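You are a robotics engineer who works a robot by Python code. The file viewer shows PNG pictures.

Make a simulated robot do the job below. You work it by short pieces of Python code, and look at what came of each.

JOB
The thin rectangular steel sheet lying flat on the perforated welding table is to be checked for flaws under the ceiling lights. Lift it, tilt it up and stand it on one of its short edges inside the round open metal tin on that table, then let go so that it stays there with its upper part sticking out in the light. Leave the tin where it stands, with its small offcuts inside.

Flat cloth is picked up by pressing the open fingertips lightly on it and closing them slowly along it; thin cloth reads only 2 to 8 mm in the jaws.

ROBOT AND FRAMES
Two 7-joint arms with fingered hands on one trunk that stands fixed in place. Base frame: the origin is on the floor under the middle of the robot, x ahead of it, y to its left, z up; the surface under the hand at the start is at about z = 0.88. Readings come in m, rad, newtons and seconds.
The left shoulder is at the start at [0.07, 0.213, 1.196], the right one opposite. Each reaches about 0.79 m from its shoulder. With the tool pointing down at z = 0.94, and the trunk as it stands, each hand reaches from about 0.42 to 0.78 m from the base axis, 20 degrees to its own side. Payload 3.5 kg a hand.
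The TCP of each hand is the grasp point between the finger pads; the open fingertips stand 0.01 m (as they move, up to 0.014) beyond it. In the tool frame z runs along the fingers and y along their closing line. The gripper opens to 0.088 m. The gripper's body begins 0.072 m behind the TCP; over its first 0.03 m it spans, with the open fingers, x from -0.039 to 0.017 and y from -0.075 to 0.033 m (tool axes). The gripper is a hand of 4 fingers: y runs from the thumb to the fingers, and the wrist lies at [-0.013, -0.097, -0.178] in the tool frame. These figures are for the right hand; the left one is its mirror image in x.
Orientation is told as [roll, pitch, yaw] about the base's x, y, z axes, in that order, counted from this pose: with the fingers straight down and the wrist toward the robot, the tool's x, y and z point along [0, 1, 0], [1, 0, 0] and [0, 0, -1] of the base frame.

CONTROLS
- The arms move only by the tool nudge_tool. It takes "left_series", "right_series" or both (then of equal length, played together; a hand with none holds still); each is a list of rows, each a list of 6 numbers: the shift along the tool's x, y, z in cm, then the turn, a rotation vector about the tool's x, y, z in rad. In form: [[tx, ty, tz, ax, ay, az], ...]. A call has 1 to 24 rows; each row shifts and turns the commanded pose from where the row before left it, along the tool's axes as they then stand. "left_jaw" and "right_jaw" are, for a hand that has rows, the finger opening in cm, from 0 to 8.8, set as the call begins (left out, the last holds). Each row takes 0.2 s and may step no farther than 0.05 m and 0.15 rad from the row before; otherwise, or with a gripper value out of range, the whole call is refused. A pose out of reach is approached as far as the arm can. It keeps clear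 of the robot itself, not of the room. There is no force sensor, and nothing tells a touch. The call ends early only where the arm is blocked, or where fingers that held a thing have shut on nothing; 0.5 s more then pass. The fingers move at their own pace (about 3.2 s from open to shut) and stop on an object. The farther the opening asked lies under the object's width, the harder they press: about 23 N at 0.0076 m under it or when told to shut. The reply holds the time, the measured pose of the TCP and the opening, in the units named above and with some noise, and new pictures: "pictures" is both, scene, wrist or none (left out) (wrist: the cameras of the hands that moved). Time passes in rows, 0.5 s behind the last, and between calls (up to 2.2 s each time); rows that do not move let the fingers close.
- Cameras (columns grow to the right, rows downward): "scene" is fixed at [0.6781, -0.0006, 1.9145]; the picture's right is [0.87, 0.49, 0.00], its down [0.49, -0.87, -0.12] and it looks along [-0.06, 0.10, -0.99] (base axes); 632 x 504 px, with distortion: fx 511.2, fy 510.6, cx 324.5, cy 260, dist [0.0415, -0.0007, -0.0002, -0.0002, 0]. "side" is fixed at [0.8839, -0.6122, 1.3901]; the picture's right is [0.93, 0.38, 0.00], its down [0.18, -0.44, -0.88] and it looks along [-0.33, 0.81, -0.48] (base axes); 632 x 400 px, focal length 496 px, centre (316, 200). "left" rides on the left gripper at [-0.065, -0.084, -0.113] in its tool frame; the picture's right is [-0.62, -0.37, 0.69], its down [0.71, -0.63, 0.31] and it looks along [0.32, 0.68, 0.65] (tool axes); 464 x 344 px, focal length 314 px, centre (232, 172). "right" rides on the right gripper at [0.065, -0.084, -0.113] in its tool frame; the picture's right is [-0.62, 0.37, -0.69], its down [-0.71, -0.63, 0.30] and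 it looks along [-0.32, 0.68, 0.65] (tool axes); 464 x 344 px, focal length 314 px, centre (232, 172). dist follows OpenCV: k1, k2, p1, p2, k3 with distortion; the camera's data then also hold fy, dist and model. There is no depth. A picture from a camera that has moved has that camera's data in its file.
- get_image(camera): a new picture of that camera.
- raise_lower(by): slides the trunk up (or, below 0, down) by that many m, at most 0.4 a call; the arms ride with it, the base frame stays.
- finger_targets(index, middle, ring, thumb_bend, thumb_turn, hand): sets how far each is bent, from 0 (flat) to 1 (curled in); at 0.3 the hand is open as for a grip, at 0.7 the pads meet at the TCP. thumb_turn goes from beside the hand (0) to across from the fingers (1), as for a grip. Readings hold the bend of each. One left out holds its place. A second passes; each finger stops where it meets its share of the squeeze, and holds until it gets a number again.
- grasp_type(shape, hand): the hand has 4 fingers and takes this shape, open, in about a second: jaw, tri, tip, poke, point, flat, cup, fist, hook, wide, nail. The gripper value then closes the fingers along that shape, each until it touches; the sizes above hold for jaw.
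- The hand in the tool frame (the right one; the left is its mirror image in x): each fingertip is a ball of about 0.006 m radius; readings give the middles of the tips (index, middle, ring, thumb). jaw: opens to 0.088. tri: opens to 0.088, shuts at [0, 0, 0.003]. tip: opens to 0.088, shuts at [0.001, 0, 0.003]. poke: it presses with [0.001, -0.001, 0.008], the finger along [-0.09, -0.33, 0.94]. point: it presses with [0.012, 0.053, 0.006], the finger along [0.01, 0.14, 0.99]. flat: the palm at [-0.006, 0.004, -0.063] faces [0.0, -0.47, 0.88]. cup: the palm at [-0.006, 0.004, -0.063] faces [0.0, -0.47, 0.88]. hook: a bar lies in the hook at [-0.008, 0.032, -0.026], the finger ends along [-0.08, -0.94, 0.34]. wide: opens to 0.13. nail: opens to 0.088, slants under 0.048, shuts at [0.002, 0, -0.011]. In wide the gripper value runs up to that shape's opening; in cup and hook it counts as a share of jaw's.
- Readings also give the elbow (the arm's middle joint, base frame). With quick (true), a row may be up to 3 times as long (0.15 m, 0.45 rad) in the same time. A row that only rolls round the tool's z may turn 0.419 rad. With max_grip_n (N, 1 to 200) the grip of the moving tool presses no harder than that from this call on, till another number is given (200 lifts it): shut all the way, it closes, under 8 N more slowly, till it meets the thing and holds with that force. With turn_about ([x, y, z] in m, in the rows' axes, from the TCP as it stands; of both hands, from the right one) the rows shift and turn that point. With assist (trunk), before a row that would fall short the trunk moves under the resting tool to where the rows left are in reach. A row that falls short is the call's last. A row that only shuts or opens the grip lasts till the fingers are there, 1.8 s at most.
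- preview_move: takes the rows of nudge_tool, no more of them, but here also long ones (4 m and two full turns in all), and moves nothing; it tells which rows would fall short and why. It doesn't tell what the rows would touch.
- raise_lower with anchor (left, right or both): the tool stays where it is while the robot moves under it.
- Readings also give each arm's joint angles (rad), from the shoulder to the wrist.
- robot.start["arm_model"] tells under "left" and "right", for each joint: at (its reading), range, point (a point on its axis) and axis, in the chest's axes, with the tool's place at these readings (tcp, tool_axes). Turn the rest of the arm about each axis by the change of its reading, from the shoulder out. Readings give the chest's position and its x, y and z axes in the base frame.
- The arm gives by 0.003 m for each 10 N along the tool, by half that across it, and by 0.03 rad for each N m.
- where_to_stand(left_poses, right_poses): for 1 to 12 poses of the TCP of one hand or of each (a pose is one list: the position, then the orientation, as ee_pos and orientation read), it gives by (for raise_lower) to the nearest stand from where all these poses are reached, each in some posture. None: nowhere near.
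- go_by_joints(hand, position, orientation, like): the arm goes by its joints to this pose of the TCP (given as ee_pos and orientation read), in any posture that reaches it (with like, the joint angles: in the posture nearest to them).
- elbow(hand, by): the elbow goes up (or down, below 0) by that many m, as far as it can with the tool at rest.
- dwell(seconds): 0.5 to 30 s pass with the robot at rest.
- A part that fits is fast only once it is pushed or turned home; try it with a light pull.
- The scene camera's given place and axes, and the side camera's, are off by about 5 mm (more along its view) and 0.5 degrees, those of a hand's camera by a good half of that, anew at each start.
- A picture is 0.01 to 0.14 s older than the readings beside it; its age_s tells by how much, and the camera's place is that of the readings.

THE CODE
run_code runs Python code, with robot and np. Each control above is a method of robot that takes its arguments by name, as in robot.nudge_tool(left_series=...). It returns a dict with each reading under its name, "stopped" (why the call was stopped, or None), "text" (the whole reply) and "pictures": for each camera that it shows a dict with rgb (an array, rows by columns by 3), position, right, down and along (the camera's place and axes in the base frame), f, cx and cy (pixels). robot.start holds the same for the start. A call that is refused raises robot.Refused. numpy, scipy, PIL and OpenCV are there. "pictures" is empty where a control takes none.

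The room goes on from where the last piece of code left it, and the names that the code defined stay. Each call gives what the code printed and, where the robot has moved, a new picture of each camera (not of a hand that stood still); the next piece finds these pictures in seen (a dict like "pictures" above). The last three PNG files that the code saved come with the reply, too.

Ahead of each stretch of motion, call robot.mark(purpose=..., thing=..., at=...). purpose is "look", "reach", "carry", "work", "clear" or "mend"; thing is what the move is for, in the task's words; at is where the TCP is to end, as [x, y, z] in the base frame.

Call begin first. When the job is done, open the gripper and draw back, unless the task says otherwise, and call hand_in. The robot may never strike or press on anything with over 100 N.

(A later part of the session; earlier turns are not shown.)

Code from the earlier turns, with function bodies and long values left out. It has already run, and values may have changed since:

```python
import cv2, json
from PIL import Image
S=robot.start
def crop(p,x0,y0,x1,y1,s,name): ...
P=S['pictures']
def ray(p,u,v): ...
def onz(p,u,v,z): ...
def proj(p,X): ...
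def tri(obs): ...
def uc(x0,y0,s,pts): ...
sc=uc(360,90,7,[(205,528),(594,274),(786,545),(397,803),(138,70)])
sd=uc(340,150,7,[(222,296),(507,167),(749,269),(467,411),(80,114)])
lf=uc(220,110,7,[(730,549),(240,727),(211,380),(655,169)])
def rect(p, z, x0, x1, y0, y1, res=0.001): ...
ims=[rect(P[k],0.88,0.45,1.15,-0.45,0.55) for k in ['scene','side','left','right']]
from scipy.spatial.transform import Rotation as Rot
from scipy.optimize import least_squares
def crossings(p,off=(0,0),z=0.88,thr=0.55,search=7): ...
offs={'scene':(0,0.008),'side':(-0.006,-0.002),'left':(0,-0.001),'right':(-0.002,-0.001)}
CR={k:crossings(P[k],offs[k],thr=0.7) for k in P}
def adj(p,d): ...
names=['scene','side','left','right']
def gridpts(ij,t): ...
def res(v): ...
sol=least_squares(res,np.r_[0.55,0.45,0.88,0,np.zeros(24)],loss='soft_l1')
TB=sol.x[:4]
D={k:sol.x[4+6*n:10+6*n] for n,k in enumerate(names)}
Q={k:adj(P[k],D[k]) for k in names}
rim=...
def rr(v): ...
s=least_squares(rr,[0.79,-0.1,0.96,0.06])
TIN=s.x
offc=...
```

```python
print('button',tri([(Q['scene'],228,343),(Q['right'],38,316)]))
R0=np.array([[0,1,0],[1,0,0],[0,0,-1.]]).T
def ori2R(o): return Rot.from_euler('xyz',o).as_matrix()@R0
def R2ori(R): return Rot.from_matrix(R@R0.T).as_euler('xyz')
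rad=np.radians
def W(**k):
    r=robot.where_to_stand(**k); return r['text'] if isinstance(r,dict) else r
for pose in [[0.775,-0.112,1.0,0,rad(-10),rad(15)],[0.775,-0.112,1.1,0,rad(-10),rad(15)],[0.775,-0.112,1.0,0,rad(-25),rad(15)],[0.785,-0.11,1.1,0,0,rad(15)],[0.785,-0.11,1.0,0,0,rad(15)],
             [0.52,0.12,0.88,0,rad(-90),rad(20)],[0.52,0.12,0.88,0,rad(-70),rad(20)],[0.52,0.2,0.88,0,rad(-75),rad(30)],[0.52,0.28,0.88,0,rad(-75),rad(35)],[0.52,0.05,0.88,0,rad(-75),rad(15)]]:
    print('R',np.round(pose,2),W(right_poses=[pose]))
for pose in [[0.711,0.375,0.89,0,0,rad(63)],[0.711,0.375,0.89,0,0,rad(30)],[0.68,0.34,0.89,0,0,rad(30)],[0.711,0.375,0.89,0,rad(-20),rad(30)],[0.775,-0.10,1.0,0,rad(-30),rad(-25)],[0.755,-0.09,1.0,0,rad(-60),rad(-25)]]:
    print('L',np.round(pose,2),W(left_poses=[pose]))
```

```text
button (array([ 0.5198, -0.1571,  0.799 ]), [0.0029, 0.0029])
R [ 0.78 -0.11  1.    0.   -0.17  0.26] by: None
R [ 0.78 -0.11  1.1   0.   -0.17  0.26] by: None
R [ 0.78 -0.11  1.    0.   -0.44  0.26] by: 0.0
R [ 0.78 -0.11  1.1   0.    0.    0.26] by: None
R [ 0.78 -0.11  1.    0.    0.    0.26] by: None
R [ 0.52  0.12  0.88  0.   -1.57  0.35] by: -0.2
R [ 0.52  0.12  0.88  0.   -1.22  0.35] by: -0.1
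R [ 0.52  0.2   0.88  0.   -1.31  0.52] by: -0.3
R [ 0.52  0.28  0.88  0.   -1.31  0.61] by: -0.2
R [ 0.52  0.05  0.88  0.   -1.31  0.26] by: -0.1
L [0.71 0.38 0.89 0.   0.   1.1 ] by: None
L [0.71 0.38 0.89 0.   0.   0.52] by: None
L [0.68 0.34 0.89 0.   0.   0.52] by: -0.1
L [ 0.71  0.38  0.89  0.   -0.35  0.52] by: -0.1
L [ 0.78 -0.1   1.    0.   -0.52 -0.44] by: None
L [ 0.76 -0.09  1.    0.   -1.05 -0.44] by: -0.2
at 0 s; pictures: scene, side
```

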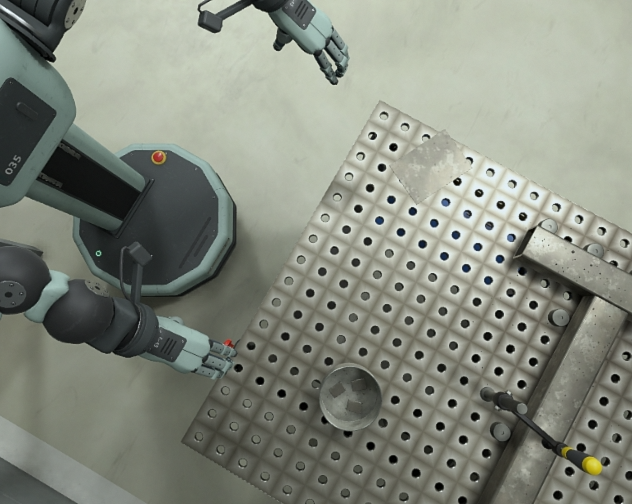

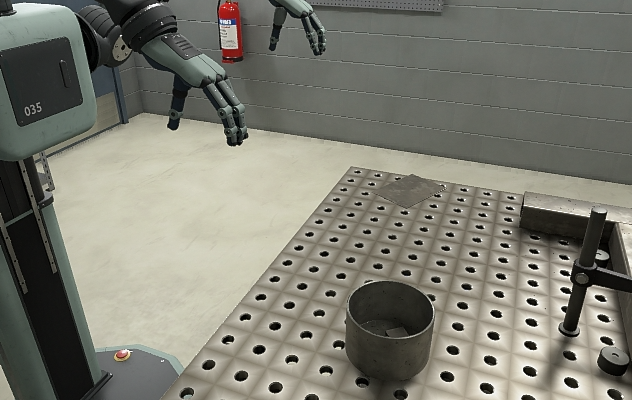

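```python
AM=S['arm_model']; CH=np.array(S['chest position']); CA=np.array(S['chest axes']).T
def rotm(ax,a):
    K=np.array([[0,-ax[2],ax[1]],[ax[2],0,-ax[0]],[-ax[1],ax[0],0]]);return np.eye(3)+np.sin(a)*K+(1-np.cos(a))*K@K
MM={h:{k:np.array(v,float) for k,v in AM[h].items()} for h in AM}
for h in MM: MM[h]['axis']/=np.linalg.norm(MM[h]['axis'],axis=1)[:,None]
def fk(h,q,dz=0,jac=False):
    m=MM[h];R=CA.copy();t=CH+[0,0,dz];pts=[];axs=[]
    for i in range(7):
        pts.append(R@m['point'][i]+t);axs.append(R@m['axis'][i])
        Ri=rotm(m['axis'][i],q[i]-m['at'][i]); t=t+R@(m['point'][i]-Ri@m['point'][i]);R=R@Ri
    p=R@m['tcp']+t;Rt=R@m['tool_axes'].T;pts=np.array(pts);axs=np.array(axs)
    if jac: return p,Rt,np.vstack([np.cross(axs,p-pts).T,axs.T])
    return p,Rt,pts
from scipy.optimize import minimize
def perr(h,q,p,R,dz):
    a,b,_=fk(h,q,dz);return np.r_[a-p,0.3*Rot.from_matrix(b@R.T).as_rotvec()]
def pjac(h,q,dz):
    J=fk(h,q,dz,True)[2].copy();J[3:]*=0.3;return J
def ik(h,p,R,dz,q0=None):
    m=MM[h];lo,hi=m['range'].T
    q0=m['at'] if q0 is None else np.array(q0)
    s=least_squares(lambda q:perr(h,q,p,R,dz),np.clip(q0,lo+.01,hi-.01),jac=lambda q:pjac(h,q,dz),bounds=(lo,hi),max_nfev=60)
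    return s.x,np.linalg.norm(s.fun)
def ikm(h,p,R,dz,seeds=None):
    m=MM[h];lo,hi=m['range'].T;best=(None,-9)
    for q0 in seeds or [m['at'],[1.2,0.3,0.5,1.0,0.5,0,0],[0.5,0.3,0,1.2,0.8,0,0],[1.5,0.5,1.5,0.8,0,0,0]]:
        q,e=ik(h,np.array(p),R,dz,q0)
        if e>1e-3:
            if -e>best[1]: best=(q,-e)
            continue
        s=minimize(lambda v:-v[7],np.r_[q,0],jac=lambda v:np.r_[np.zeros(7),-1],method='SLSQP',constraints=[{'type':'eq','fun':lambda v:perr(h,v[:7],p,R,dz),'jac':lambda v:np.c_[pjac(h,v[:7],dz),np.zeros(6)]},{'type':'ineq','fun':lambda v:np.r_[v[:7]-lo-v[7],hi-v[:7]-v[7]]}],options={'maxiter':40})
        if np.linalg.norm(perr(h,s.x[:7],p,R,dz))<1e-3 and s.x[7]>best[1]: best=(s.x[:7],s.x[7])
    return best
def show(h,pose,dz):
    q,mg=ikm(h,pose[:3],ori2R(rad(pose[3:])),dz);pts=fk(h,q,dz)[2];print(h,pose,dz,'margin %.3f'%mg,q.round(2),'elbow',pts[3].round(2),'wrist',pts[5].round(2))
print(fk('right',MM['right']['at']))
for dz in(0,-0.1,-0.2):
    for pose in [[0.785,-0.11,1.0,0,0,15],[0.765,-0.114,1.0,0,-10,15],[0.745,-0.12,0.995,0,-20,15],[0.72,-0.125,1.08,0,-20,15],[0.745,-0.12,1.08,0,-20,15],[0.75,-0.12,1.08,0,-30,15],
        [0.52,0.12,0.88,0,-90,20],[0.52,0.12,0.88,0,-70,20],[0.52,0.25,0.88,0,-80,30]]:
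        show('right',pose,dz)
    for pose in [[0.711,0.375,0.89,0,0,20],[0.69,0.35,0.89,0,0,20],[0.69,0.35,0.89,0,0,45],[0.69,0.35,0.89,0,0,63],[0.58,0.2,0.89,0,0,-20]]:
        show('left',pose,dz)
```

```text
(array([ 0.5346, -0.1183,  1.173 ]), array([[ 0.0008,  1.    ,  0.0031],
       [ 1.    , -0.0008, -0.0005],
       [-0.0005,  0.0031, -1.    ]]), array([[ 0.0701, -0.1454,  1.1964],
       [ 0.0701, -0.2129,  1.1963],
       [ 0.1148, -0.2444,  1.2659],
       [ 0.2386, -0.2961,  1.4256],
       [ 0.3816, -0.1269,  1.3967],
       [ 0.4372, -0.1307,  1.3505],
       [ 0.4704, -0.1308,  1.3067]]))
right [0.785, -0.11, 1.0, 0, 0, 15] 0 margin -0.032 [ 1.63 -0.09  0.12  0.2  -0.   -0.75 -0.2 ] elbow [ 0.36 -0.18  1.19] wrist [ 0.66 -0.15  1.17]
right [0.765, -0.114, 1.0, 0, -10, 15] 0 margin 0.438 [ 1.71  0.04  0.78  0.48  0.44 -0.35 -0.86] elbow [ 0.37 -0.2   1.22] wrist [ 0.65 -0.16  1.16]
right [0.745, -0.12, 0.995, 0, -20, 15] 0 margin 0.811 [ 1.49  0.41  1.64  0.99  0.56  0.31 -1.47] elbow [ 0.35 -0.3   1.17] wrist [ 0.6  -0.17  1.13]
right [0.72, -0.125, 1.08, 0, -20, 15] 0 margin 0.865 [ 1.88  0.46  1.22  1.21  0.6   0.18 -1.04] elbow [ 0.34 -0.32  1.27] wrist [ 0.58 -0.18  1.21]
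right [0.745, -0.12, 1.08, 0, -20, 15] 0 margin 0.792 [ 1.75  0.39  1.45  0.99  0.67  0.18 -1.25] elbow [ 0.35 -0.3   1.24] wrist [ 0.6  -0.17  1.21]
right [0.75, -0.12, 1.08, 0, -30, 15] 0 margin 0.906 [ 1.58  0.51  1.63  1.17  0.49  0.37 -1.42] elbow [ 0.34 -0.33  1.2 ] wrist [ 0.59 -0.18  1.19]
right [0.52, 0.12, 0.88, 0, -90, 20] 0 margin 0.049 [ 0.27 -0.35  2.49  0.67 -0.55 -1.12 -2.95] elbow [ 0.16 -0.09  0.94] wrist [0.36 0.05 0.78]
right [0.52, 0.12, 0.88, 0, -70, 20] 0 margin 0.350 [ 0.44 -0.05  1.68  1.08 -1.12 -0.08 -2.6 ] elbow [ 0.2  -0.17  0.93] wrist [0.34 0.04 0.85]
right [0.52, 0.25, 0.88, 0, -80, 30] 0 margin -0.030 [ 0.32 -0.4   2.27  0.74 -0.45 -0.73 -3.  ] elbow [ 0.17 -0.08  0.95] wrist [0.35 0.11 0.83]
left [0.711, 0.375, 0.89, 0, 0, 20] 0 margin 0.594 [ 1.66  0.22 -0.11  0.63  0.   -0.39  0.15] elbow [0.36 0.28 1.19] wrist [0.62 0.35 1.07]
left [0.69, 0.35, 0.89, 0, 0, 20] 0 margin 0.818 [ 1.72  0.42  0.6   0.85  0.53 -0.11 -0.47] elbow [0.35 0.32 1.21] wrist [0.59 0.33 1.07]
left [0.69, 0.35, 0.89, 0, 0, 45] 0 margin 0.583 [ 1.65  0.18  0.4   0.62  0.74 -0.26  0.03] elbow [0.36 0.25 1.19] wrist [0.61 0.29 1.07]
left [0.69, 0.35, 0.89, 0, 0, 63] 0 margin 0.391 [ 1.53 -0.01 -0.28  0.43  0.44 -0.78  0.8 ] elbow [0.36 0.22 1.16] wrist [0.63 0.27 1.07]
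left [0.58, 0.2, 0.89, 0, 0, -20] 0 margin 0.901 [ 1.73  0.75  1.03  1.61  0.57  0.21 -1.1 ] elbow [0.3  0.4  1.22] wrist [0.49 0.24 1.07]
right [0.785, -0.11, 1.0, 0, 0, 15] -0.1 margin -0.035 [ 1.79 -0.09  0.13  0.2  -0.   -0.9  -0.18] elbow [ 0.36 -0.18  1.13] wrist [ 0.65 -0.15  1.17]
right [0.765, -0.114, 1.0, 0, -10, 15] -0.1 margin 0.392 [ 1.91 -0.01  0.53  0.48  0.34 -0.58 -0.61] elbow [ 0.36 -0.2   1.17] wrist [ 0.65 -0.16  1.16]
right [0.745, -0.12, 0.995, 0, -20, 15] -0.1 margin 0.781 [ 1.79  0.38  1.41  0.98  0.69  0.14 -1.21] elbow [ 0.35 -0.3   1.15] wrist [ 0.6  -0.17  1.13]
right [0.72, -0.125, 1.08, 0, -20, 15] -0.1 margin 0.776 [ 2.1   0.37  1.12  1.09  0.69 -0.05 -0.95] elbow [ 0.32 -0.3   1.23] wrist [ 0.58 -0.18  1.21]
right [0.745, -0.12, 1.08, 0, -20, 15] -0.1 margin 0.686 [ 1.98  0.28  1.31  0.83  0.78 -0.05 -1.15] elbow [ 0.34 -0.27  1.21] wrist [ 0.6  -0.17  1.21]
right [0.75, -0.12, 1.08, 0, -30, 15] -0.1 margin 0.843 [ 1.89  0.44  1.43  1.08  0.62  0.2  -1.2 ] elbow [ 0.34 -0.31  1.18] wrist [ 0.59 -0.18  1.19]
right [0.52, 0.12, 0.88, 0, -90, 20] -0.1 margin 0.305 [ 0.46 -0.1   1.8   1.12 -1.16 -0.39 -2.66] elbow [ 0.2  -0.16  0.84] wrist [0.36 0.05 0.78]
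right [0.52, 0.12, 0.88, 0, -70, 20] -0.1 margin 0.230 [ 0.68  0.06  1.51  1.5  -1.24  0.3  -2.77] elbow [ 0.26 -0.2   0.87] wrist [0.34 0.04 0.85]
right [0.52, 0.25, 0.88, 0, -80, 30] -0.1 margin 0.021 [ 0.5  -0.38  1.88  0.87 -0.87 -0.33 -2.71] elbow [ 0.21 -0.08  0.87] wrist [0.36 0.14 0.82]
left [0.711, 0.375, 0.89, 0, 0, 20] -0.1 margin 0.723 [ 1.91  0.32  0.26  0.76  0.39 -0.43 -0.29] elbow [0.35 0.3  1.16] wrist [0.62 0.35 1.07]
left [0.69, 0.35, 0.89, 0, 0, 20] -0.1 margin 0.827 [ 1.97  0.43  0.55  0.96  0.64 -0.21 -0.47] elbow [0.33 0.32 1.18] wrist [0.59 0.33 1.07]
left [0.69, 0.35, 0.89, 0, 0, 45] -0.1 margin 0.610 [ 1.89  0.21  0.42  0.75  0.86 -0.32 -0.05] elbow [0.35 0.26 1.16] wrist [0.61 0.29 1.07]
left [0.69, 0.35, 0.89, 0, 0, 63] -0.1 margin 0.403 [ 1.73  0.   -0.03  0.44  0.8  -0.78  0.38] elbow [0.37 0.21 1.11] wrist [0.63 0.27 1.07]
left [0.58, 0.2, 0.89, 0, 0, -20] -0.1 margin 0.816 [ 2.08  0.72  0.88  1.7   0.65  0.04 -0.93] elbow [0.29 0.39 1.2 ] wrist [0.49 0.24 1.07]
right [0.785, -0.11, 1.0, 0, 0, 15] -0.2 margin -0.052 [ 1.94 -0.09  0.14  0.2  -0.   -1.01 -0.16] elbow [ 0.35 -0.18  1.08] wrist [ 0.64 -0.15  1.16]
right [0.765, -0.114, 1.0, 0, -10, 15] -0.2 margin -0.008 [ 1.94 -0.07  0.18  0.2  -0.   -0.92 -0.19] elbow [ 0.35 -0.19  1.08] wrist [ 0.64 -0.16  1.15]
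right [0.745, -0.12, 0.995, 0, -20, 15] -0.2 margin 0.661 [ 2.    0.26  1.31  0.77  0.81 -0.08 -1.17] elbow [ 0.34 -0.26  1.11] wrist [ 0.6  -0.17  1.13]
right [0.72, -0.125, 1.08, 0, -20, 15] -0.2 margin 0.599 [ 2.22  0.2   1.1   0.72  0.83 -0.33 -1.04] elbow [ 0.31 -0.25  1.16] wrist [ 0.58 -0.18  1.21]
right [0.745, -0.12, 1.08, 0, -20, 15] -0.2 margin 0.447 [ 2.22  0.05  0.62  0.57  0.44 -0.62 -0.65] elbow [ 0.32 -0.21  1.16] wrist [ 0.6  -0.17  1.21]
right [0.75, -0.12, 1.08, 0, -30, 15] -0.2 margin 0.688 [ 2.06  0.29  1.43  0.77  0.78 -0.01 -1.23] elbow [ 0.33 -0.27  1.13] wrist [ 0.59 -0.18  1.19]
right [0.52, 0.12, 0.88, 0, -90, 20] -0.2 margin 0.191 [ 0.72  0.02  1.59  1.48 -1.27  0.02 -2.81] elbow [ 0.27 -0.19  0.78] wrist [0.36 0.05 0.78]
right [0.52, 0.12, 0.88, 0, -70, 20] -0.2 margin 0.248 [ 1.85 -0.15  0.96  1.84  0.77  1.76 -0.11] elbow [ 0.35 -0.14  1.06] wrist [0.34 0.04 0.85]
right [0.52, 0.25, 0.88, 0, -80, 30] -0.2 margin 0.139 [ 0.84 -0.26  1.55  1.19 -1.08  0.22 -2.63] elbow [ 0.28 -0.11  0.81] wrist [0.36 0.14 0.82]
left [0.711, 0.375, 0.89, 0, 0, 20] -0.2 margin 0.672 [ 2.07  0.27  0.15  0.71  0.4  -0.65 -0.26] elbow [0.34 0.29 1.11] wrist [0.62 0.35 1.07]
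left [0.69, 0.35, 0.89, 0, 0, 20] -0.2 margin 0.758 [ 2.14  0.36  0.46  0.9   0.71 -0.42 -0.48] elbow [0.32 0.3  1.13] wrist [0.59 0.33 1.07]
left [0.69, 0.35, 0.89, 0, 0, 45] -0.2 margin 0.543 [ 2.03  0.14  0.31  0.65  0.92 -0.56 -0.13] elbow [0.35 0.25 1.1 ] wrist [0.61 0.29 1.07]
left [0.69, 0.35, 0.89, 0, 0, 63] -0.2 margin 0.376 [ 1.87 -0.03 -0.21  0.41  0.74 -1.03  0.38] elbow [0.36 0.21 1.06] wrist [0.63 0.27 1.07]
left [0.58, 0.2, 0.89, 0, 0, -20] -0.2 margin 0.668 [ 2.3   0.69  0.9   1.65  0.8  -0.16 -0.89] elbow [0.26 0.38 1.14] wrist [0.49 0.24 1.07]
at 0 s; pictures: none, as the robot has not moved
```

```python
def rowof(p0,Ra,p1,Rb): return list(map(float,np.r_[100*Ra.T@(np.array(p1)-p0),Rot.from_matrix(Ra.T@Rb).as_rotvec()]))
CMD={h:(np.array(S[h+'_ee_pos']),ori2R([0,0,0])) for h in('left','right')}
def PO(v): return (np.array(v[:3],float),ori2R(rad(v[3:])))
def prev(h,poses):
    p,R=CMD[h];rows=[]
    for v in poses:
        p1,R1=PO(v) if len(v)==6 else v
        rows.append(rowof(p,R,p1,R1));p,R=p1,R1
    r=robot.preview_move(**{h+'_series':rows});return r
r=prev('left',[[0.70,0.37,0.95,0,0,12],[0.711,0.375,0.887,0,0,12],[0.571,0.12,0.887,0,0,-35]]);print(r)
for pose in [[0.785,-0.11,1.0,0,0,15],[0.765,-0.114,1.0,0,-10,15],[0.755,-0.116,1.0,0,-15,15],[0.745,-0.12,0.995,0,-20,15],[0.745,-0.12,1.10,0,-20,15],[0.745,-0.12,1.25,0,-20,15],[0.745,-0.12,1.30,0,-20,15]]:
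    print(pose,prev('right',[pose])['text'])
for dz in(0,-0.1,-0.15,-0.2,-0.25,-0.3):
  for y,yaw in((0.12,15),(0.03,10),(0.03,25)):
    for pit in(-70,-80,-90):
        print(dz,y,yaw,pit,prev('right',[[0.47,y-0.015,0.89-dz,0,pit,yaw],[0.525,y,0.88-dz,0,pit,yaw]])['text'][:260].replace('\n',' | '))
```

```text
11 rad; another posture of the arm reaches the last pose; with assist the robot looks for a place from which the rows are in reach) | right fingertip
-0.15 0.03 25 -90 right hand would fall short: row 1, 2 (row 1: joint 5 at its end (1 is at the shoulder); short by 0.095 m and 0.768 rad; another posture of the arm reaches the last pose; with assist the robot looks for a place from which the rows are in reach) | right fingertip
-0.2 0.12 15 -70 right hand would fall short: row 1, 2 (row 1: the arm would meet the robot's body; short by 0.093 m and 0.471 rad; another posture of the arm reaches the last pose; with assist the robot looks for a place from which the rows are in reach) | right fingertips at t
-0.2 0.12 15 -80 right hand would fall short: row 1, 2 (row 1: the arm would meet the robot's body; short by 0.11 m and 0.628 rad; another posture of the arm reaches the last pose; with assist the robot looks for a place from which the rows are in reach) | right fingertips at th
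-0.2 0.12 15 -90 right hand would fall short: row 1, 2 (row 1: the arm would meet the robot's body; short by 0.119 m and 0.768 rad; another posture of the arm reaches the last pose; with assist the robot looks for a place from which the rows are in reach) | right fingertips at t
-0.2 0.03 10 -70 right hand would fall short: row 1, 2 (row 1: the arm would meet the robot's body; short by 0.063 m and 0.471 rad; another posture of the arm reaches the last pose; with assist the robot looks for a place from which the rows are in reach) | right fingertips at t
-0.2 0.03 10 -80 right hand would fall short: row 1, 2 (row 1: the arm would meet the robot's body; short by 0.073 m and 0.611 rad; another posture of the arm reaches the last pose; with assist the robot looks for a place from which the rows are in reach) | right fingertips at t
-0.2 0.03 10 -90 right hand would fall short: row 1, 2 (row 1: the arm would meet the robot's body; short by 0.082 m and 0.768 rad; another posture of the arm reaches the last pose; with assist the robot looks for a place from which the rows are in reach) | right fingertips at t
-0.2 0.03 25 -70 right hand would fall short: row 1, 2 (row 1: the arm would meet the robot's body; short by 0.053 m and 0.401 rad; another posture of the arm reaches the last pose; with assist the robot looks for a place from which the rows are in reach) | right fingertips at t
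-0.2 0.03 25 -80 right hand would fall short: row 1, 2 (row 1: joint 5 at its end (1 is at the shoulder); short by 0.065 m and 0.576 rad; another posture of the arm reaches the last pose; with assist the robot looks for a place from which the rows are in reach) | right fingertip
-0.2 0.03 25 -90 right hand would fall short: row 1, 2 (row 1: joint 5 at its end (1 is at the shoulder); short by 0.076 m and 0.733 rad; another posture of the arm reaches the last pose; with assist the robot looks for a place from which the rows are in reach) | right fingertip
-0.25 0.12 15 -70 right hand would fall short: row 1, 2 (row 1: the arm would meet the robot's body; short by 0.076 m and 0.419 rad; another posture of the arm reaches the last pose; with assist the robot looks for a place from which the rows are in reach) | right fingertips at t
-0.25 0.12 15 -80 right hand would fall short: row 1, 2 (row 1: the arm would meet the robot's body; short by 0.092 m and 0.559 rad; another posture of the arm reaches the last pose; with assist the robot looks for a place from which the rows are in reach) | right fingertips at t
-0.25 0.12 15 -90 right hand would fall short: row 1, 2 (row 1: the arm would meet the robot's body; short by 0.105 m and 0.716 rad; another posture of the arm reaches the last pose; with assist the robot looks for a place from which the rows are in reach) | right fingertips at t
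-0.25 0.03 10 -70 right hand would fall short: row 1, 2 (row 1: the arm would meet the robot's body; short by 0.047 m and 0.401 rad; another posture of the arm reaches the last pose; with assist the robot looks for a place from which the rows are in reach) | right fingertips at t
-0.25 0.03 10 -80 right hand would fall short: row 1, 2 (row 1: the arm would meet the robot's body; short by 0.058 m and 0.541 rad; another posture of the arm reaches the last pose; with assist the robot looks for a place from which the rows are in reach) | right fingertips at t
-0.25 0.03 10 -90 right hand would fall short: row 1, 2 (row 1: the arm would meet the robot's body; short by 0.067 m and 0.716 rad; another posture of the arm reaches the last pose; with assist the robot looks for a place from which the rows are in reach) | right fingertips at t
-0.25 0.03 25 -70 right hand would fall short: row 1, 2 (row 1: the arm would meet the robot's body; short by 0.042 m and 0.349 rad; another posture of the arm reaches the last pose; with assist the robot looks for a place from which the rows are in reach) | right fingertips at t
-0.25 0.03 25 -80 right hand would fall short: row 1, 2 (row 1: the arm would meet the robot's body; short by 0.053 m and 0.524 rad; another posture of the arm reaches the last pose; with assist the robot looks for a place from which the rows are in reach) | right fingertips at t
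-0.25 0.03 25 -90 right hand would fall short: row 1, 2 (row 1: joint 5 at its end (1 is at the shoulder); short by 0.063 m and 0.681 rad; another posture of the arm reaches the last pose; with assist the robot looks for a place from which the rows are in reach) | right fingertip
-0.3 0.12 15 -70 right hand would fall short: row 1, 2 (row 1: the arm would meet the robot's body; short by 0.063 m and 0.349 rad; another posture of the arm reaches the last pose; with assist the robot looks for a place from which the rows are in reach) | right fingertips at t
-0.3 0.12 15 -80 right hand would fall short: row 1, 2 (row 1: the arm would meet the robot's body; short by 0.083 m and 0.506 rad; another posture of the arm reaches the last pose; with assist the robot looks for a place from which the rows are in reach) | right fingertips at t
-0.3 0.12 15 -90 right hand would fall short: row 1, 2 (row 1: the arm would meet the robot's body; short by 0.098 m and 0.681 rad; another posture of the arm reaches the last pose; with assist the robot looks for a place from which the rows are in reach) | right fingertips at t
-0.3 0.03 10 -70 right hand would fall short: row 1, 2 (row 1: the arm would meet the robot's body; short by 0.037 m and 0.314 rad; another posture of the arm reaches the last pose; with assist the robot looks for a place from which the rows are in reach) | right fingertips at t
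-0.3 0.03 10 -80 right hand would fall short: row 1, 2 (row 1: the arm would meet the robot's body; short by 0.05 m and 0.471 rad; another posture of the arm reaches the last pose; with assist the robot looks for a place from which the rows are in reach) | right fingertips at th
-0.3 0.03 10 -90 right hand would fall short: row 1, 2 (row 1: the arm would meet the robot's body; short by 0.061 m and 0.646 rad; another posture of the arm reaches the last pose; with assist the robot looks for a place from which the rows are in reach) | right fingertips at t
-0.3 0.03 25 -70 right hand would fall short: row 1, 2 (row 1: joint 5 at its end (1 is at the shoulder); short by 0.03 m and 0.262 rad; another posture of the arm reaches the last pose; with assist the robot looks for a place from which the rows are in reach) | right fingertips
-0.3 0.03 25 -80 right hand would fall short: row 1, 2 (row 1: joint 5 at its end (1 is at the shoulder); short by 0.044 m and 0.436 rad; another posture of the arm reaches the last pose; with assist the robot looks for a place from which the rows are in reach) | right fingertip
-0.3 0.03 25 -90 right hand would fall short: row 1, 2 (row 1: joint 5 at its end (1 is at the shoulder); short by 0.056 m and 0.611 rad; another posture of the arm reaches the last pose; with assist the robot looks for a place from which the rows are in reach) | right fingertip
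at 0 s; pictures: scene, side
```

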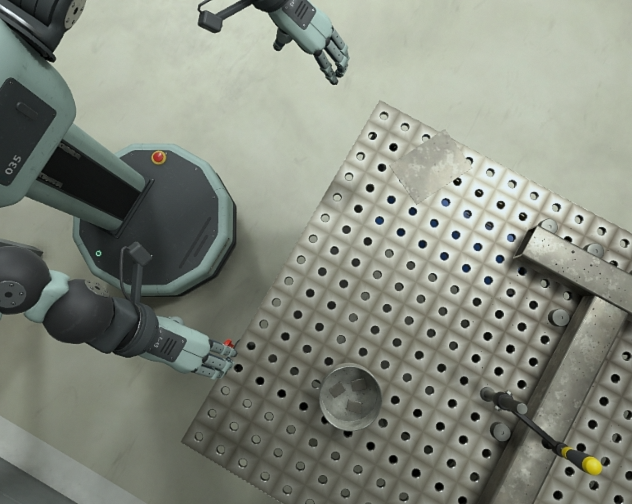

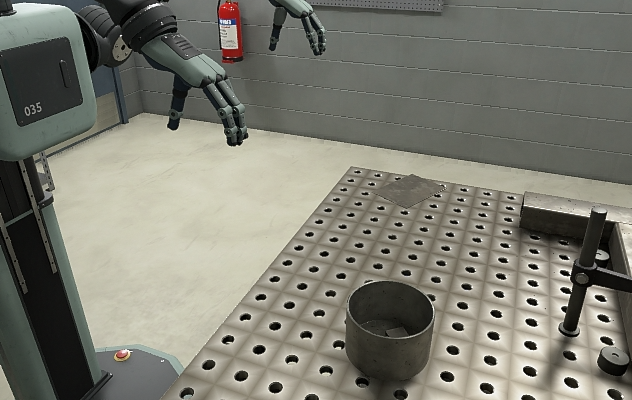

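```python
import time
t=time.time()
r=prev('left',[[0.70,0.37,0.95,0,0,12],[0.711,0.375,0.887,0,0,12],[0.571,0.12,0.887,0,0,-35]]);print({k:v for k,v in r.items()},time.time()-t)
def pv(h,poses):
    return prev(h,poses)['text'].split('\n')[0].replace('; with assist the robot looks for a place from which the rows are in reach','').replace(' hand would fall short','').replace(' (1 is at the shoulder)','')
for z in (0.987,1.087,1.137): print(z,pv('left',[[0.711,0.375,z,0,0,12],[0.571,0.12,z,0,0,-35]]))
for pose in [[0.785,-0.11,1.0,0,0,15],[0.765,-0.114,1.0,0,-10,15],[0.755,-0.116,1.0,0,-15,15],[0.745,-0.12,0.995,0,-20,15],[0.745,-0.12,1.10,0,-20,15],[0.745,-0.12,1.25,0,-20,15],[0.745,-0.12,1.30,0,-20,15]]:
    print(pose,pv('right',[pose]))
```

```text
{'stopped': None, 'text': 'every row is in reach\nleft fingertips at the last pose, as now bent (base frame): [[0.608, 0.087, 0.885], [0.617, 0.098, 0.884], [0.625, 0.109, 0.887], [0.53, 0.148, 0.886]]', 'every row is in reach': '', 'left fingertips at the last pose, as now bent (base frame)': [[0.608, 0.087, 0.885], [0.617, 0.098, 0.884], [0.625, 0.109, 0.887], [0.53, 0.148, 0.886]], 'pictures': {}} 0.10742974281311035
0.987 every row is in reach
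1.087 every row is in reach
1.137 every row is in reach
[0.785, -0.11, 1.0, 0, 0, 15] right: row 1 (row 1: the arm is stretched; short by 0.042 m and 0.035 rad; no clear posture reaches the last pose from here)
[0.765, -0.114, 1.0, 0, -10, 15] every row is in reach
[0.755, -0.116, 1.0, 0, -15, 15] every row is in reach
[0.745, -0.12, 0.995, 0, -20, 15] every row is in reach
[0.745, -0.12, 1.1, 0, -20, 15] every row is in reach
[0.745, -0.12, 1.25, 0, -20, 15] every row is in reach
[0.745, -0.12, 1.3, 0, -20, 15] every row is in reach
at 0 s; pictures: scene, side
```

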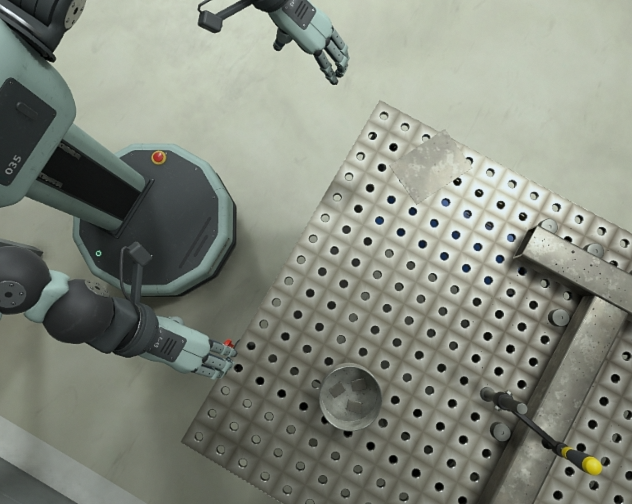

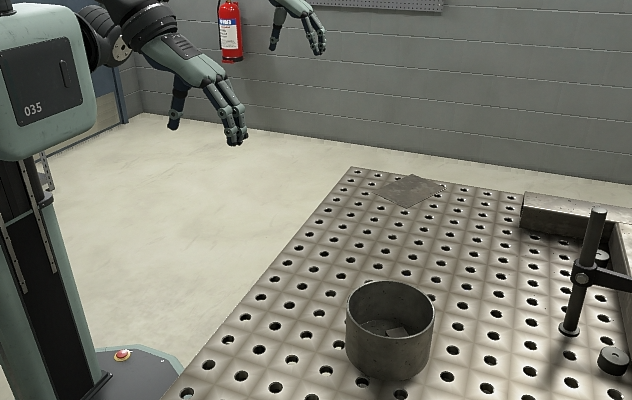

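```python
seed=[[0.46,-0.1,1.8,1.12,-1.16,-0.39,-2.66]]
for dz in(0,-0.05,-0.1,-0.15):
  for y,yaw in((0.18,25),(0.12,10),(0.12,25),(0.05,10),(0.05,25)):
    out=[]
    for pit in(-70,-80,-90):
        R=ori2R(rad([0,pit,yaw]));p=np.array([0.525,y,0.88])
        q,m1=ikm('right',p,R,dz,seed);q2,m2=ikm('right',p-0.055*R[:,2],R,dz,seed)
        out.append('%d: %.2f %.2f'%(pit,m1,m2))
        if pit==-80: qq=q
    print(dz,y,yaw,out,qq.round(2),fk('right',qq,dz)[2][3].round(2))
```

```text
0 0.18 25 ['-70: 0.17 0.33', '-80: 0.02 0.23', '-90: -0.02 0.06'] [ 0.29 -0.38  2.35  0.72 -0.53 -0.82 -2.98] [ 0.17 -0.08  0.95]
0 0.12 10 ['-70: -0.01 -0.01', '-80: 0.02 -0.01', '-90: -0.02 0.01'] [ 0.2  -0.38  2.38  0.82 -0.77 -0.81 -2.98] [ 0.14 -0.08  0.94]
0 0.12 25 ['-70: 0.41 0.32', '-80: -0.00 -0.00', '-90: 0.10 0.27'] [ 0.39 -0.14  1.87  0.84 -1.05 -0.49 -2.49] [ 0.19 -0.14  0.93]
0 0.05 10 ['-70: -0.01 -0.01', '-80: -0.00 -0.00', '-90: -0.02 -0.01'] [ 0.32 -0.06  1.89  0.99 -1.22 -0.38 -2.6 ] [ 0.17 -0.17  0.92]
0 0.05 25 ['-70: -0.01 0.35', '-80: 0.48 -0.01', '-90: -0.02 -0.01'] [ 0.34  0.11  1.91  1.12 -0.98 -0.47 -2.52] [ 0.18 -0.22  0.92]
-0.05 0.18 25 ['-70: 0.27 0.25', '-80: 0.15 -0.01', '-90: 0.01 -0.01'] [ 0.41 -0.25  1.91  0.91 -0.94 -0.42 -2.69] [ 0.19 -0.11  0.89]
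-0.05 0.12 10 ['-70: -0.00 -0.00', '-80: -0.01 0.14', '-90: 0.02 -0.01'] [ 0.4  -0.2   1.81  1.   -1.23 -0.25 -2.73] [ 0.19 -0.13  0.89]
-0.05 0.12 25 ['-70: 0.38 0.24', '-80: 0.39 -0.01', '-90: 0.23 -0.00'] [ 0.47 -0.01  1.73  1.14 -1.07 -0.25 -2.58] [ 0.21 -0.18  0.89]
-0.05 0.05 10 ['-70: -0.01 0.02', '-80: -0.00 -0.01', '-90: -0.00 0.24'] [ 0.38  0.02  1.81  1.21 -1.24 -0.23 -2.71] [ 0.19 -0.19  0.88]
-0.05 0.05 25 ['-70: 0.40 0.27', '-80: -0.01 -0.01', '-90: -0.00 -0.00'] [ 0.49  0.19  1.7   1.27 -1.12 -0.25 -2.49] [ 0.21 -0.24  0.89]
-0.1 0.18 25 ['-70: -0.00 0.17', '-80: 0.25 0.22', '-90: -0.01 0.29'] [ 0.58 -0.15  1.65  1.12 -1.11 -0.08 -2.64] [ 0.23 -0.14  0.86]
-0.1 0.12 10 ['-70: -0.00 -0.02', '-80: -0.01 -0.00', '-90: -0.01 -0.00'] [ 0.49 -0.15  1.73  1.16 -1.27 -0.1  -2.82] [ 0.21 -0.14  0.84]
-0.1 0.12 25 ['-70: 0.33 0.15', '-80: 0.35 -0.00', '-90: 0.36 -0.01'] [ 0.59  0.07  1.63  1.36 -1.12 -0.04 -2.65] [ 0.24 -0.2   0.85]
-0.1 0.05 10 ['-70: 0.09 -0.02', '-80: -0.02 -0.01', '-90: -0.00 -0.01'] [ 0.46  0.07  1.77  1.35 -1.24 -0.13 -2.76] [ 0.21 -0.2   0.83]
-0.1 0.05 25 ['-70: 0.35 0.19', '-80: 0.37 -0.01', '-90: -0.01 -0.01'] [ 0.57  0.29  1.66  1.57 -1.1  -0.06 -2.63] [ 0.23 -0.27  0.85]
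-0.15 0.18 25 ['-70: 0.30 -0.00', '-80: 0.30 -0.00', '-90: 0.21 -0.01'] [ 0.71 -0.1   1.57  1.3  -1.15  0.12 -2.7 ] [ 0.26 -0.15  0.83]
-0.15 0.12 10 ['-70: 0.00 -0.04', '-80: -0.01 -0.02', '-90: -0.00 -0.00'] [ 0.6  -0.11  1.66  1.32 -1.3   0.06 -2.88] [ 0.24 -0.15  0.81]
-0.15 0.12 25 ['-70: -0.01 -0.00', '-80: 0.29 0.13', '-90: 0.33 0.22'] [ 0.73  0.11  1.55  1.53 -1.17  0.14 -2.71] [ 0.27 -0.22  0.82]
-0.15 0.05 10 ['-70: -0.00 -0.04', '-80: -0.00 -0.02', '-90: -0.02 0.02'] [ 0.72  0.14  1.49  1.59 -1.47  0.21 -2.9 ] [ 0.26 -0.23  0.82]
-0.15 0.05 25 ['-70: 0.30 0.11', '-80: 0.31 0.17', '-90: -0.01 0.25'] [ 0.71  0.34  1.57  1.73 -1.15  0.11 -2.69] [ 0.26 -0.28  0.83]
at 0 s; pictures: none, as the robot has not moved
```

```python
def ik(h,p,R,dz,q0=None):
    m=MM[h];lo,hi=m['range'].T
    q=np.array(m['at'] if q0 is None else q0,float)
    for it in range(200):
        e=perr(h,q,p,R,dz)
        if np.linalg.norm(e)<1e-5:break
        J=pjac(h,q,dz);w=np.clip(np.minimum(q-lo,hi-q)/0.4,0.05,1)
        dq=-w*(J.T@np.linalg.solve((J*w)@J.T+1e-5*np.eye(6),e));dq*=min(1,0.15/np.abs(dq).max())
        q=np.clip(q+dq,lo,hi)
    return q,np.linalg.norm(e)
def up(v,dz):
    p,R=PO(v) if len(v)==6 else v
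    return (p-[0,0,dz],R)
for dz in (0,-0.05,-0.1):
  for y,yaw in((0.12,28),(0.05,28)):
    R=ori2R(rad([0,-80,yaw]));p=np.array([0.525,y,0.88])
    for via in ([[0.62,-0.05,1.12,0,-80,15],[0.50,y-0.03,1.0,0,-85,yaw]],[[0.58,0.0,1.10,0,-85,25]],[[0.55,0.05,1.10,0,-90,40]],[[0.55,0.05,1.05,0,-60,40]],[[0.66,0.0,1.10,0,-60,20],[0.58,0.02,1.03,0,-90,25]]):
        print(dz,y,via[0],pv('right',[up(v,dz) for v in via]+[up((p-0.055*R[:,2],R),dz),up((p,R),dz)])[:120])
```

```text
0 0.12 [0.62, -0.05, 1.12, 0, -80, 15] right: row 2, 3, 4 (row 2: joint 2, 6 at its end; short by 0.076 m and 0.087 rad; another posture of the arm reaches the
0 0.12 [0.58, 0.0, 1.1, 0, -85, 25] right: row 2, 3 (row 2: the arm would meet the robot's body; short by 0.179 m and 0.07 rad; another posture of the arm r
0 0.12 [0.55, 0.05, 1.1, 0, -90, 40] every row is in reach
0 0.12 [0.55, 0.05, 1.05, 0, -60, 40] every row is in reach
0 0.12 [0.66, 0.0, 1.1, 0, -60, 20] right: row 3, 4 (row 3: joint 2, 6 at its end; short by 0.19 m and 0.175 rad; another posture of the arm reaches the las
0 0.05 [0.62, -0.05, 1.12, 0, -80, 15] right: row 2, 3, 4 (row 2: joint 6 at its end; short by 0.088 m and 0.105 rad; another posture of the arm reaches the la
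0 0.05 [0.58, 0.0, 1.1, 0, -85, 25] right: row 2, 3 (row 2: the arm would meet the robot's body; short by 0.185 m and 0.087 rad; another posture of the arm 
0 0.05 [0.55, 0.05, 1.1, 0, -90, 40] every row is in reach
0 0.05 [0.55, 0.05, 1.05, 0, -60, 40] every row is in reach
0 0.05 [0.66, 0.0, 1.1, 0, -60, 20] right: row 3, 4 (row 3: joint 2, 6 at its end; short by 0.175 m and 0.175 rad; another posture of the arm reaches the la
-0.05 0.12 [0.62, -0.05, 1.12, 0, -80, 15] right: row 2, 3, 4 (row 2: the arm would meet the robot's body; short by 0.05 m and 0.052 rad; another posture of the ar
-0.05 0.12 [0.58, 0.0, 1.1, 0, -85, 25] right: row 2, 3 (row 2: the arm would meet the robot's body; short by 0.143 m and 0.052 rad; another posture of the arm 
-0.05 0.12 [0.55, 0.05, 1.1, 0, -90, 40] every row is in reach
-0.05 0.12 [0.55, 0.05, 1.05, 0, -60, 40] every row is in reach
-0.05 0.12 [0.66, 0.0, 1.1, 0, -60, 20] right: row 3, 4 (row 3: the arm would meet the robot's body; short by 0.173 m and 0.175 rad; another posture of the arm 
-0.05 0.05 [0.62, -0.05, 1.12, 0, -80, 15] right: row 2, 3, 4 (row 2: joint 6 at its end; short by 0.068 m and 0.087 rad; another posture of the arm reaches the la
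-0.05 0.05 [0.58, 0.0, 1.1, 0, -85, 25] right: row 2, 3 (row 2: the arm would meet the robot's body; short by 0.156 m and 0.07 rad; another posture of the arm r
-0.05 0.05 [0.55, 0.05, 1.1, 0, -90, 40] every row is in reach
-0.05 0.05 [0.55, 0.05, 1.05, 0, -60, 40] every row is in reach
-0.05 0.05 [0.66, 0.0, 1.1, 0, -60, 20] right: row 3, 4 (row 3: the arm would meet the robot's body; short by 0.164 m and 0.175 rad; another posture of the arm 
-0.1 0.12 [0.62, -0.05, 1.12, 0, -80, 15] right: row 2, 3, 4 (row 2: the arm would meet the robot's body; short by 0.009 m and 0.017 rad; another posture of the a
-0.1 0.12 [0.58, 0.0, 1.1, 0, -85, 25] every row is in reach
-0.1 0.12 [0.55, 0.05, 1.1, 0, -90, 40] every row is in reach
-0.1 0.12 [0.55, 0.05, 1.05, 0, -60, 40] every row is in reach
-0.1 0.12 [0.66, 0.0, 1.1, 0, -60, 20] every row is in reach
-0.1 0.05 [0.62, -0.05, 1.12, 0, -80, 15] right: row 2, 3, 4 (row 2: joint 6 at its end; short by 0.041 m and 0.052 rad; another posture of the arm reaches the la
-0.1 0.05 [0.58, 0.0, 1.1, 0, -85, 25] every row is in reach
-0.1 0.05 [0.55, 0.05, 1.1, 0, -90, 40] every row is in reach
-0.1 0.05 [0.55, 0.05, 1.05, 0, -60, 40] every row is in reach
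-0.1 0.05 [0.66, 0.0, 1.1, 0, -60, 20] every row is in reach
at 0 s; pictures: scene, side
```

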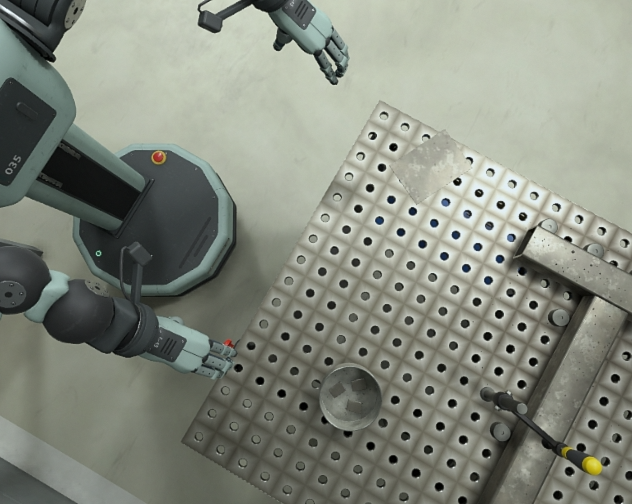

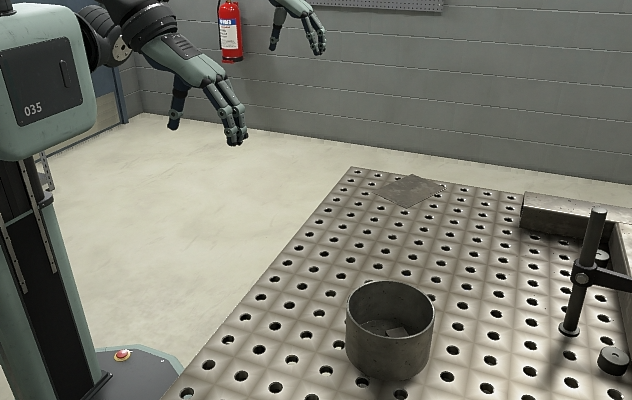

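```python
for dz in (0,-0.08,-0.12):
  for y,yaw,pit in((0.12,28,-80),(0.12,28,-90),(0.12,22,-85),(0.15,28,-85),(0.18,30,-85),(0.12,16,-85),(0.09,25,-85)):
    R=ori2R(rad([0,pit,yaw]));p=np.array([0.525,y,0.88])
    ch=[[0.55,0.05,1.05,0,-70,35],(p-0.055*R[:,2],R),(p,R),[0.56,y+0.015,0.97,0,-60,yaw],[0.62,y-0.02,1.07,0,-35,yaw],[0.745,-0.12,1.09,0,-20,15],[0.745,-0.12,0.995,0,-20,15],[0.71,-0.13,1.08,0,-20,15]]
    print(dz,y,yaw,pit,pv('right',[up(v,dz) for v in ch])[:120])
```

```text
0 0.12 28 -80 every row is in reach
0 0.12 28 -90 right: row 2, 3 (row 2: the arm would meet the robot's body; short by 0.01 m and 0.017 rad; another posture of the arm r
0 0.12 22 -85 right: row 3 (row 3: the arm would meet the robot's body; short by 0.053 m and 0.0 rad; another posture of the arm reach
0 0.15 28 -85 right: row 2, 3 (row 2: the arm would meet the robot's body; short by 0.006 m and 0.017 rad; another posture of the arm 
0 0.18 30 -85 right: row 2, 3, 4 (row 2: the arm would meet the robot's body; short by 0.015 m and 0.017 rad; another posture of the a
0 0.12 16 -85 right: row 2, 3 (row 2: the arm would meet the robot's body; short by 0.016 m and 0.035 rad; another posture of the arm 
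0 0.09 25 -85 right: row 3 (row 3: the arm would meet the robot's body; short by 0.007 m and 0.0 rad; another posture of the arm reach
-0.08 0.12 28 -80 every row is in reach
-0.08 0.12 28 -90 every row is in reach
-0.08 0.12 22 -85 every row is in reach
-0.08 0.15 28 -85 every row is in reach
-0.08 0.18 30 -85 every row is in reach
-0.08 0.12 16 -85 every row is in reach
-0.08 0.09 25 -85 every row is in reach
-0.12 0.12 28 -80 every row is in reach
-0.12 0.12 28 -90 every row is in reach
-0.12 0.12 22 -85 every row is in reach
-0.12 0.15 28 -85 every row is in reach
-0.12 0.18 30 -85 every row is in reach
-0.12 0.12 16 -85 right: row 6, 7, 8 (row 6: joint 3, 7 at its end; short by 0.223 m and 0.244 rad; another posture of the arm reaches the
-0.12 0.09 25 -85 every row is in reach
at 0 s; pictures: scene, side
```

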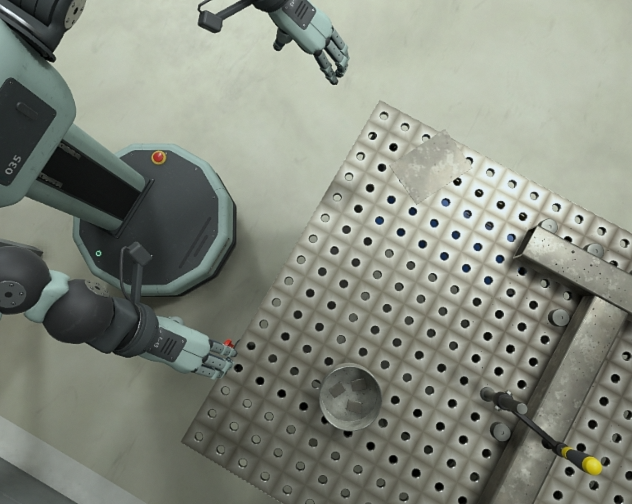

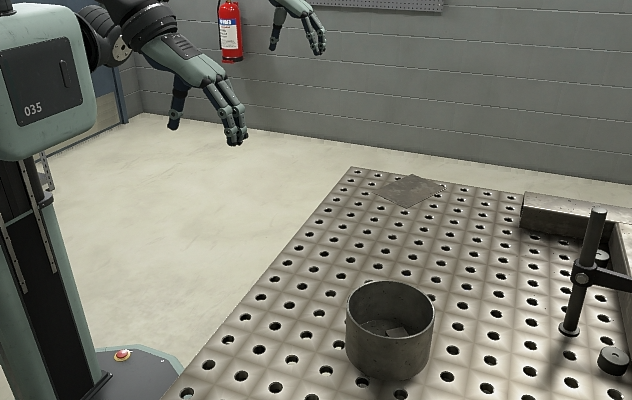

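```python
from scipy.interpolate import CubicSpline, PchipInterpolator
def path(h,wps,n,ease=True,start=None):
    ps=[start or CMD[h]]+[PO(v) if len(v)==6 else v for v in wps]
    Rr=ps[0][1]
    X=np.array([np.r_[p,Rot.from_matrix(R@Rr.T).as_rotvec()] for p,R in ps])
    d=np.r_[0,np.cumsum(np.linalg.norm(np.diff(X,axis=0)*[1,1,1,.25,.25,.25],axis=1)+1e-9)];d/=d[-1]
    f=PchipInterpolator(d,X)
    v=np.ones(n)
    if ease and n>=4:
        k=max(1,min(3,n//3)); ramp=(np.arange(k)+0.6)/(k+0.6); v[:k]=ramp;v[-k:]=ramp[::-1]
    s=np.cumsum(v)/v.sum()
    return [(x[:3],Rot.from_rotvec(x[3:]).as_matrix()@Rr) for x in f(s)]
def rows_of(h,poses):
    p,R=CMD[h];rows=[]
    for p1,R1 in poses: rows.append(rowof(p,R,p1,R1));p,R=p1,R1
    return rows
def rep(r,hs):
    print('t',r['time_s'],'stopped',r['stopped'],'chest',r.get('chest position'))
    for h in hs:
        print(h,'pos',r[h+'_ee_pos'],'cmd',CMD[h][0],'ori',np.degrees(r[h+'_orientation']).round(1),'cmd',np.degrees(R2ori(CMD[h][1])).round(1),'gap',r[h+'_finger_gap'])
        print('  bend',r[h+'_bend'],'tips',r[h+'_fingertips'],'q',r[h+'_joint angles'],'elbow',r[h+'_elbow'])
def tips(r,h): return np.array(r[h+'_ee_pos'])+np.array(r[h+'_fingertips'])@ori2R(r[h+'_orientation']).T
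LOG=[]
def go(left=None,right=None,**kw):
    a={};hs=[]
    for h,ps in(('left',left),('right',right)):
        if ps is not None: a[h+'_series']=rows_of(h,ps);hs.append(h)
    t=robot.preview_move(**a)['text']
    if not t.startswith('every row'): raise Exception(t)
    r=robot.nudge_tool(**a,**kw)
    for h,ps in(('left',left),('right',right)):
        if ps is not None: CMD[h]=ps[-1]
    LOG.append(r);rep(r,hs);return r
SH0=np.array([[0.6354,0.3352],[0.6985,0.4596],[0.7871,0.4136],[0.7242,0.2901]]);C0=SH0.mean(0)
ax=(SH0[1]+SH0[2]-SH0[0]-SH0[3])/2;A0=np.arctan2(ax[1],ax[0]);print(C0,np.degrees(A0),np.linalg.norm(ax),np.linalg.norm(SH0[2]+SH0[3]-SH0[0]-SH0[1])/2)
g=C0+0.008*ax/np.linalg.norm(ax)
t=pv('left',[up([g[0],g[1],0.885,0,0,18],-0.09),up([0.575,0.163,0.885,0,0,-20],-0.09)]);print(t)
assert t.startswith('every')
robot.mark(purpose='reach',thing='steel sheet',at=[float(g[0]),float(g[1]),0.89])
r=robot.raise_lower(by=-0.09)
for h in CMD: CMD[h]=(CMD[h][0]+[0,0,-0.09],CMD[h][1])
rep(r,['left','right'])
r=go(left=path('left',[[0.67,0.372,0.98,0,0,14],[g[0],g[1],0.908,0,0,18]],11),left_jaw=5.5)
print(tips(r,'left'))
```

```text
[0.7113 0.3746] 63.05715967591851 0.1390417293477034 0.09971204791799229
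every row is in reach
t 1.6 stopped None chest [0.0023, 0.0006, 1.1052]
left pos [0.4636, 0.3158, 1.0915] cmd [0.4638 0.3169 1.0915] ori [-0.1  0.1  0.1] cmd [0. 0. 0.] gap 0.0877
  bend [0.3, 0.3, 0.3, 0.3, 0.97] tips [[-0.005, 0.0494, 0.0021], [0.0087, 0.0503, 0.0028], [0.022, 0.0495, 0.0], [0.0003, -0.05, 0.0007]] q [2.786, 1.031, 0.899, 1.955, 1.307, -0.195, -0.717] elbow [0.1486, 0.4562, 1.2617]
right pos [0.5371, -0.1171, 1.0828] cmd [ 0.5379 -0.1171  1.0812] ori [-0.3  0.   0. ] cmd [0. 0. 0.] gap 0.0876
  bend [0.3, 0.3, 0.3, 0.3, 0.97] tips [[0.0041, 0.0486, 0.0017], [-0.0088, 0.0498, 0.004], [-0.0227, 0.0498, 0.0002], [0.0005, -0.0502, 0.0013]] q [2.573, 0.361, 0.913, 1.745, 1.002, -0.237, -0.229] elbow [0.2387, -0.2963, 1.3347]
t 4.3 stopped None chest [0.0043, -0.0002, 1.1056]
left pos [0.7159, 0.3823, 0.9055] cmd [0.7149 0.3818 0.908 ] ori [ 0.2  0.1 17.9] cmd [ 0.  0. 18.] gap 0.057
  bend [0.45, 0.45, 0.45, 0.44, 0.99] tips [[-0.0051, 0.0332, 0.0035], [0.0095, 0.0326, 0.0027], [0.0225, 0.0341, -0.0002], [0.0001, -0.0341, 0.0027]] q [1.81, 0.389, 0.693, 0.562, 0.705, -0.361, -0.74] elbow [0.3497, 0.3059, 1.1507]
[[0.749  0.3877 0.9019]
 [0.744  0.4014 0.9028]
 [0.7414 0.4142 0.9058]
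 [0.6834 0.3719 0.9028]]
at 4 s; pictures: scene, right, left, side
```

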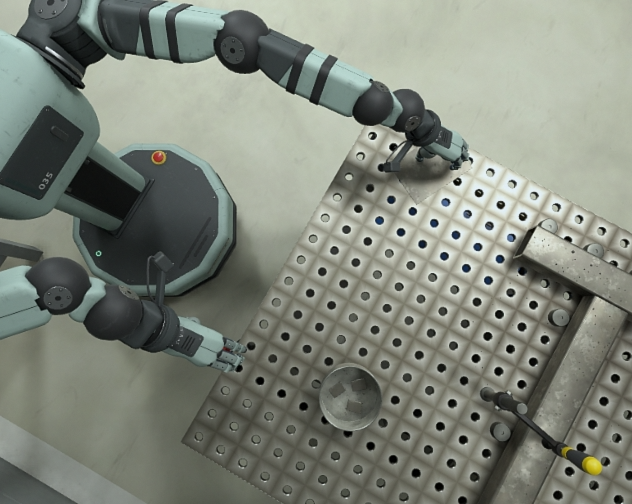

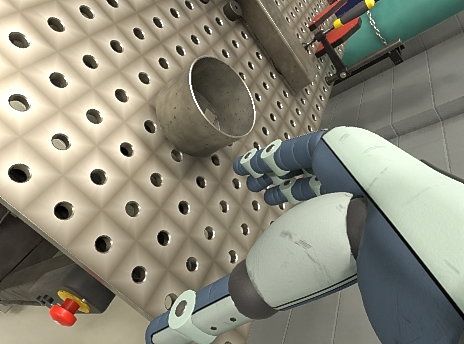

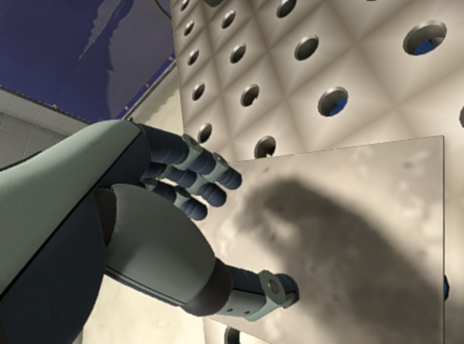

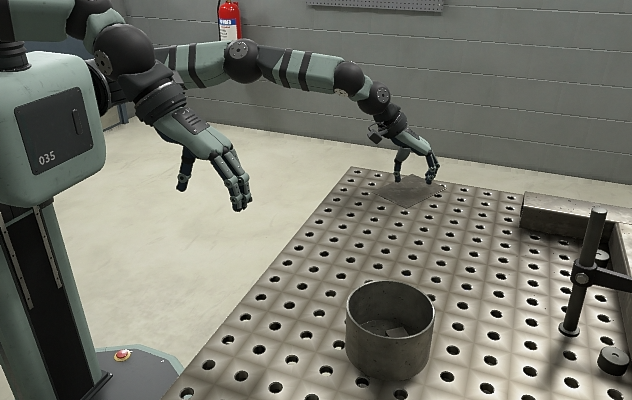

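```python
def refine(p,thr=0.7,verbose=True):
    c=crossings(p,(0,0),z=TB[2],thr=thr)
    f=lambda d:np.r_[((proj(adj(p,d),gridpts(c[:,:2],TB))-c[:,2:4])/0.4).ravel(),d[:3]/0.004,d[3:]/0.006]
    s=least_squares(f,np.zeros(6),loss='soft_l1')
    if verbose: print(len(c),s.x,np.sqrt(np.mean(s.fun**2)))
    return adj(p,s.x)
q=refine(seen['left']);q2=refine(seen['right'])
print(seen['left']['position'])
r=robot.get_image(camera='left');print(r.keys()); print(r['text'])
crop(seen['left'],164,100,464,344,3,'a.png')
```

```text
8 [-0.0021  0.0001  0.002  -0.0001  0.0014 -0.0017] 1.0405888391491875
42 [-0.0009  0.0012  0.0012 -0.0057  0.0014 -0.0027] 0.36502808284283933
[0.6562 0.2913 1.0186]
dict_keys(['stopped', 'text', 'taken', 'pictures'])
taken
at 4 s; pictures: a.png
```

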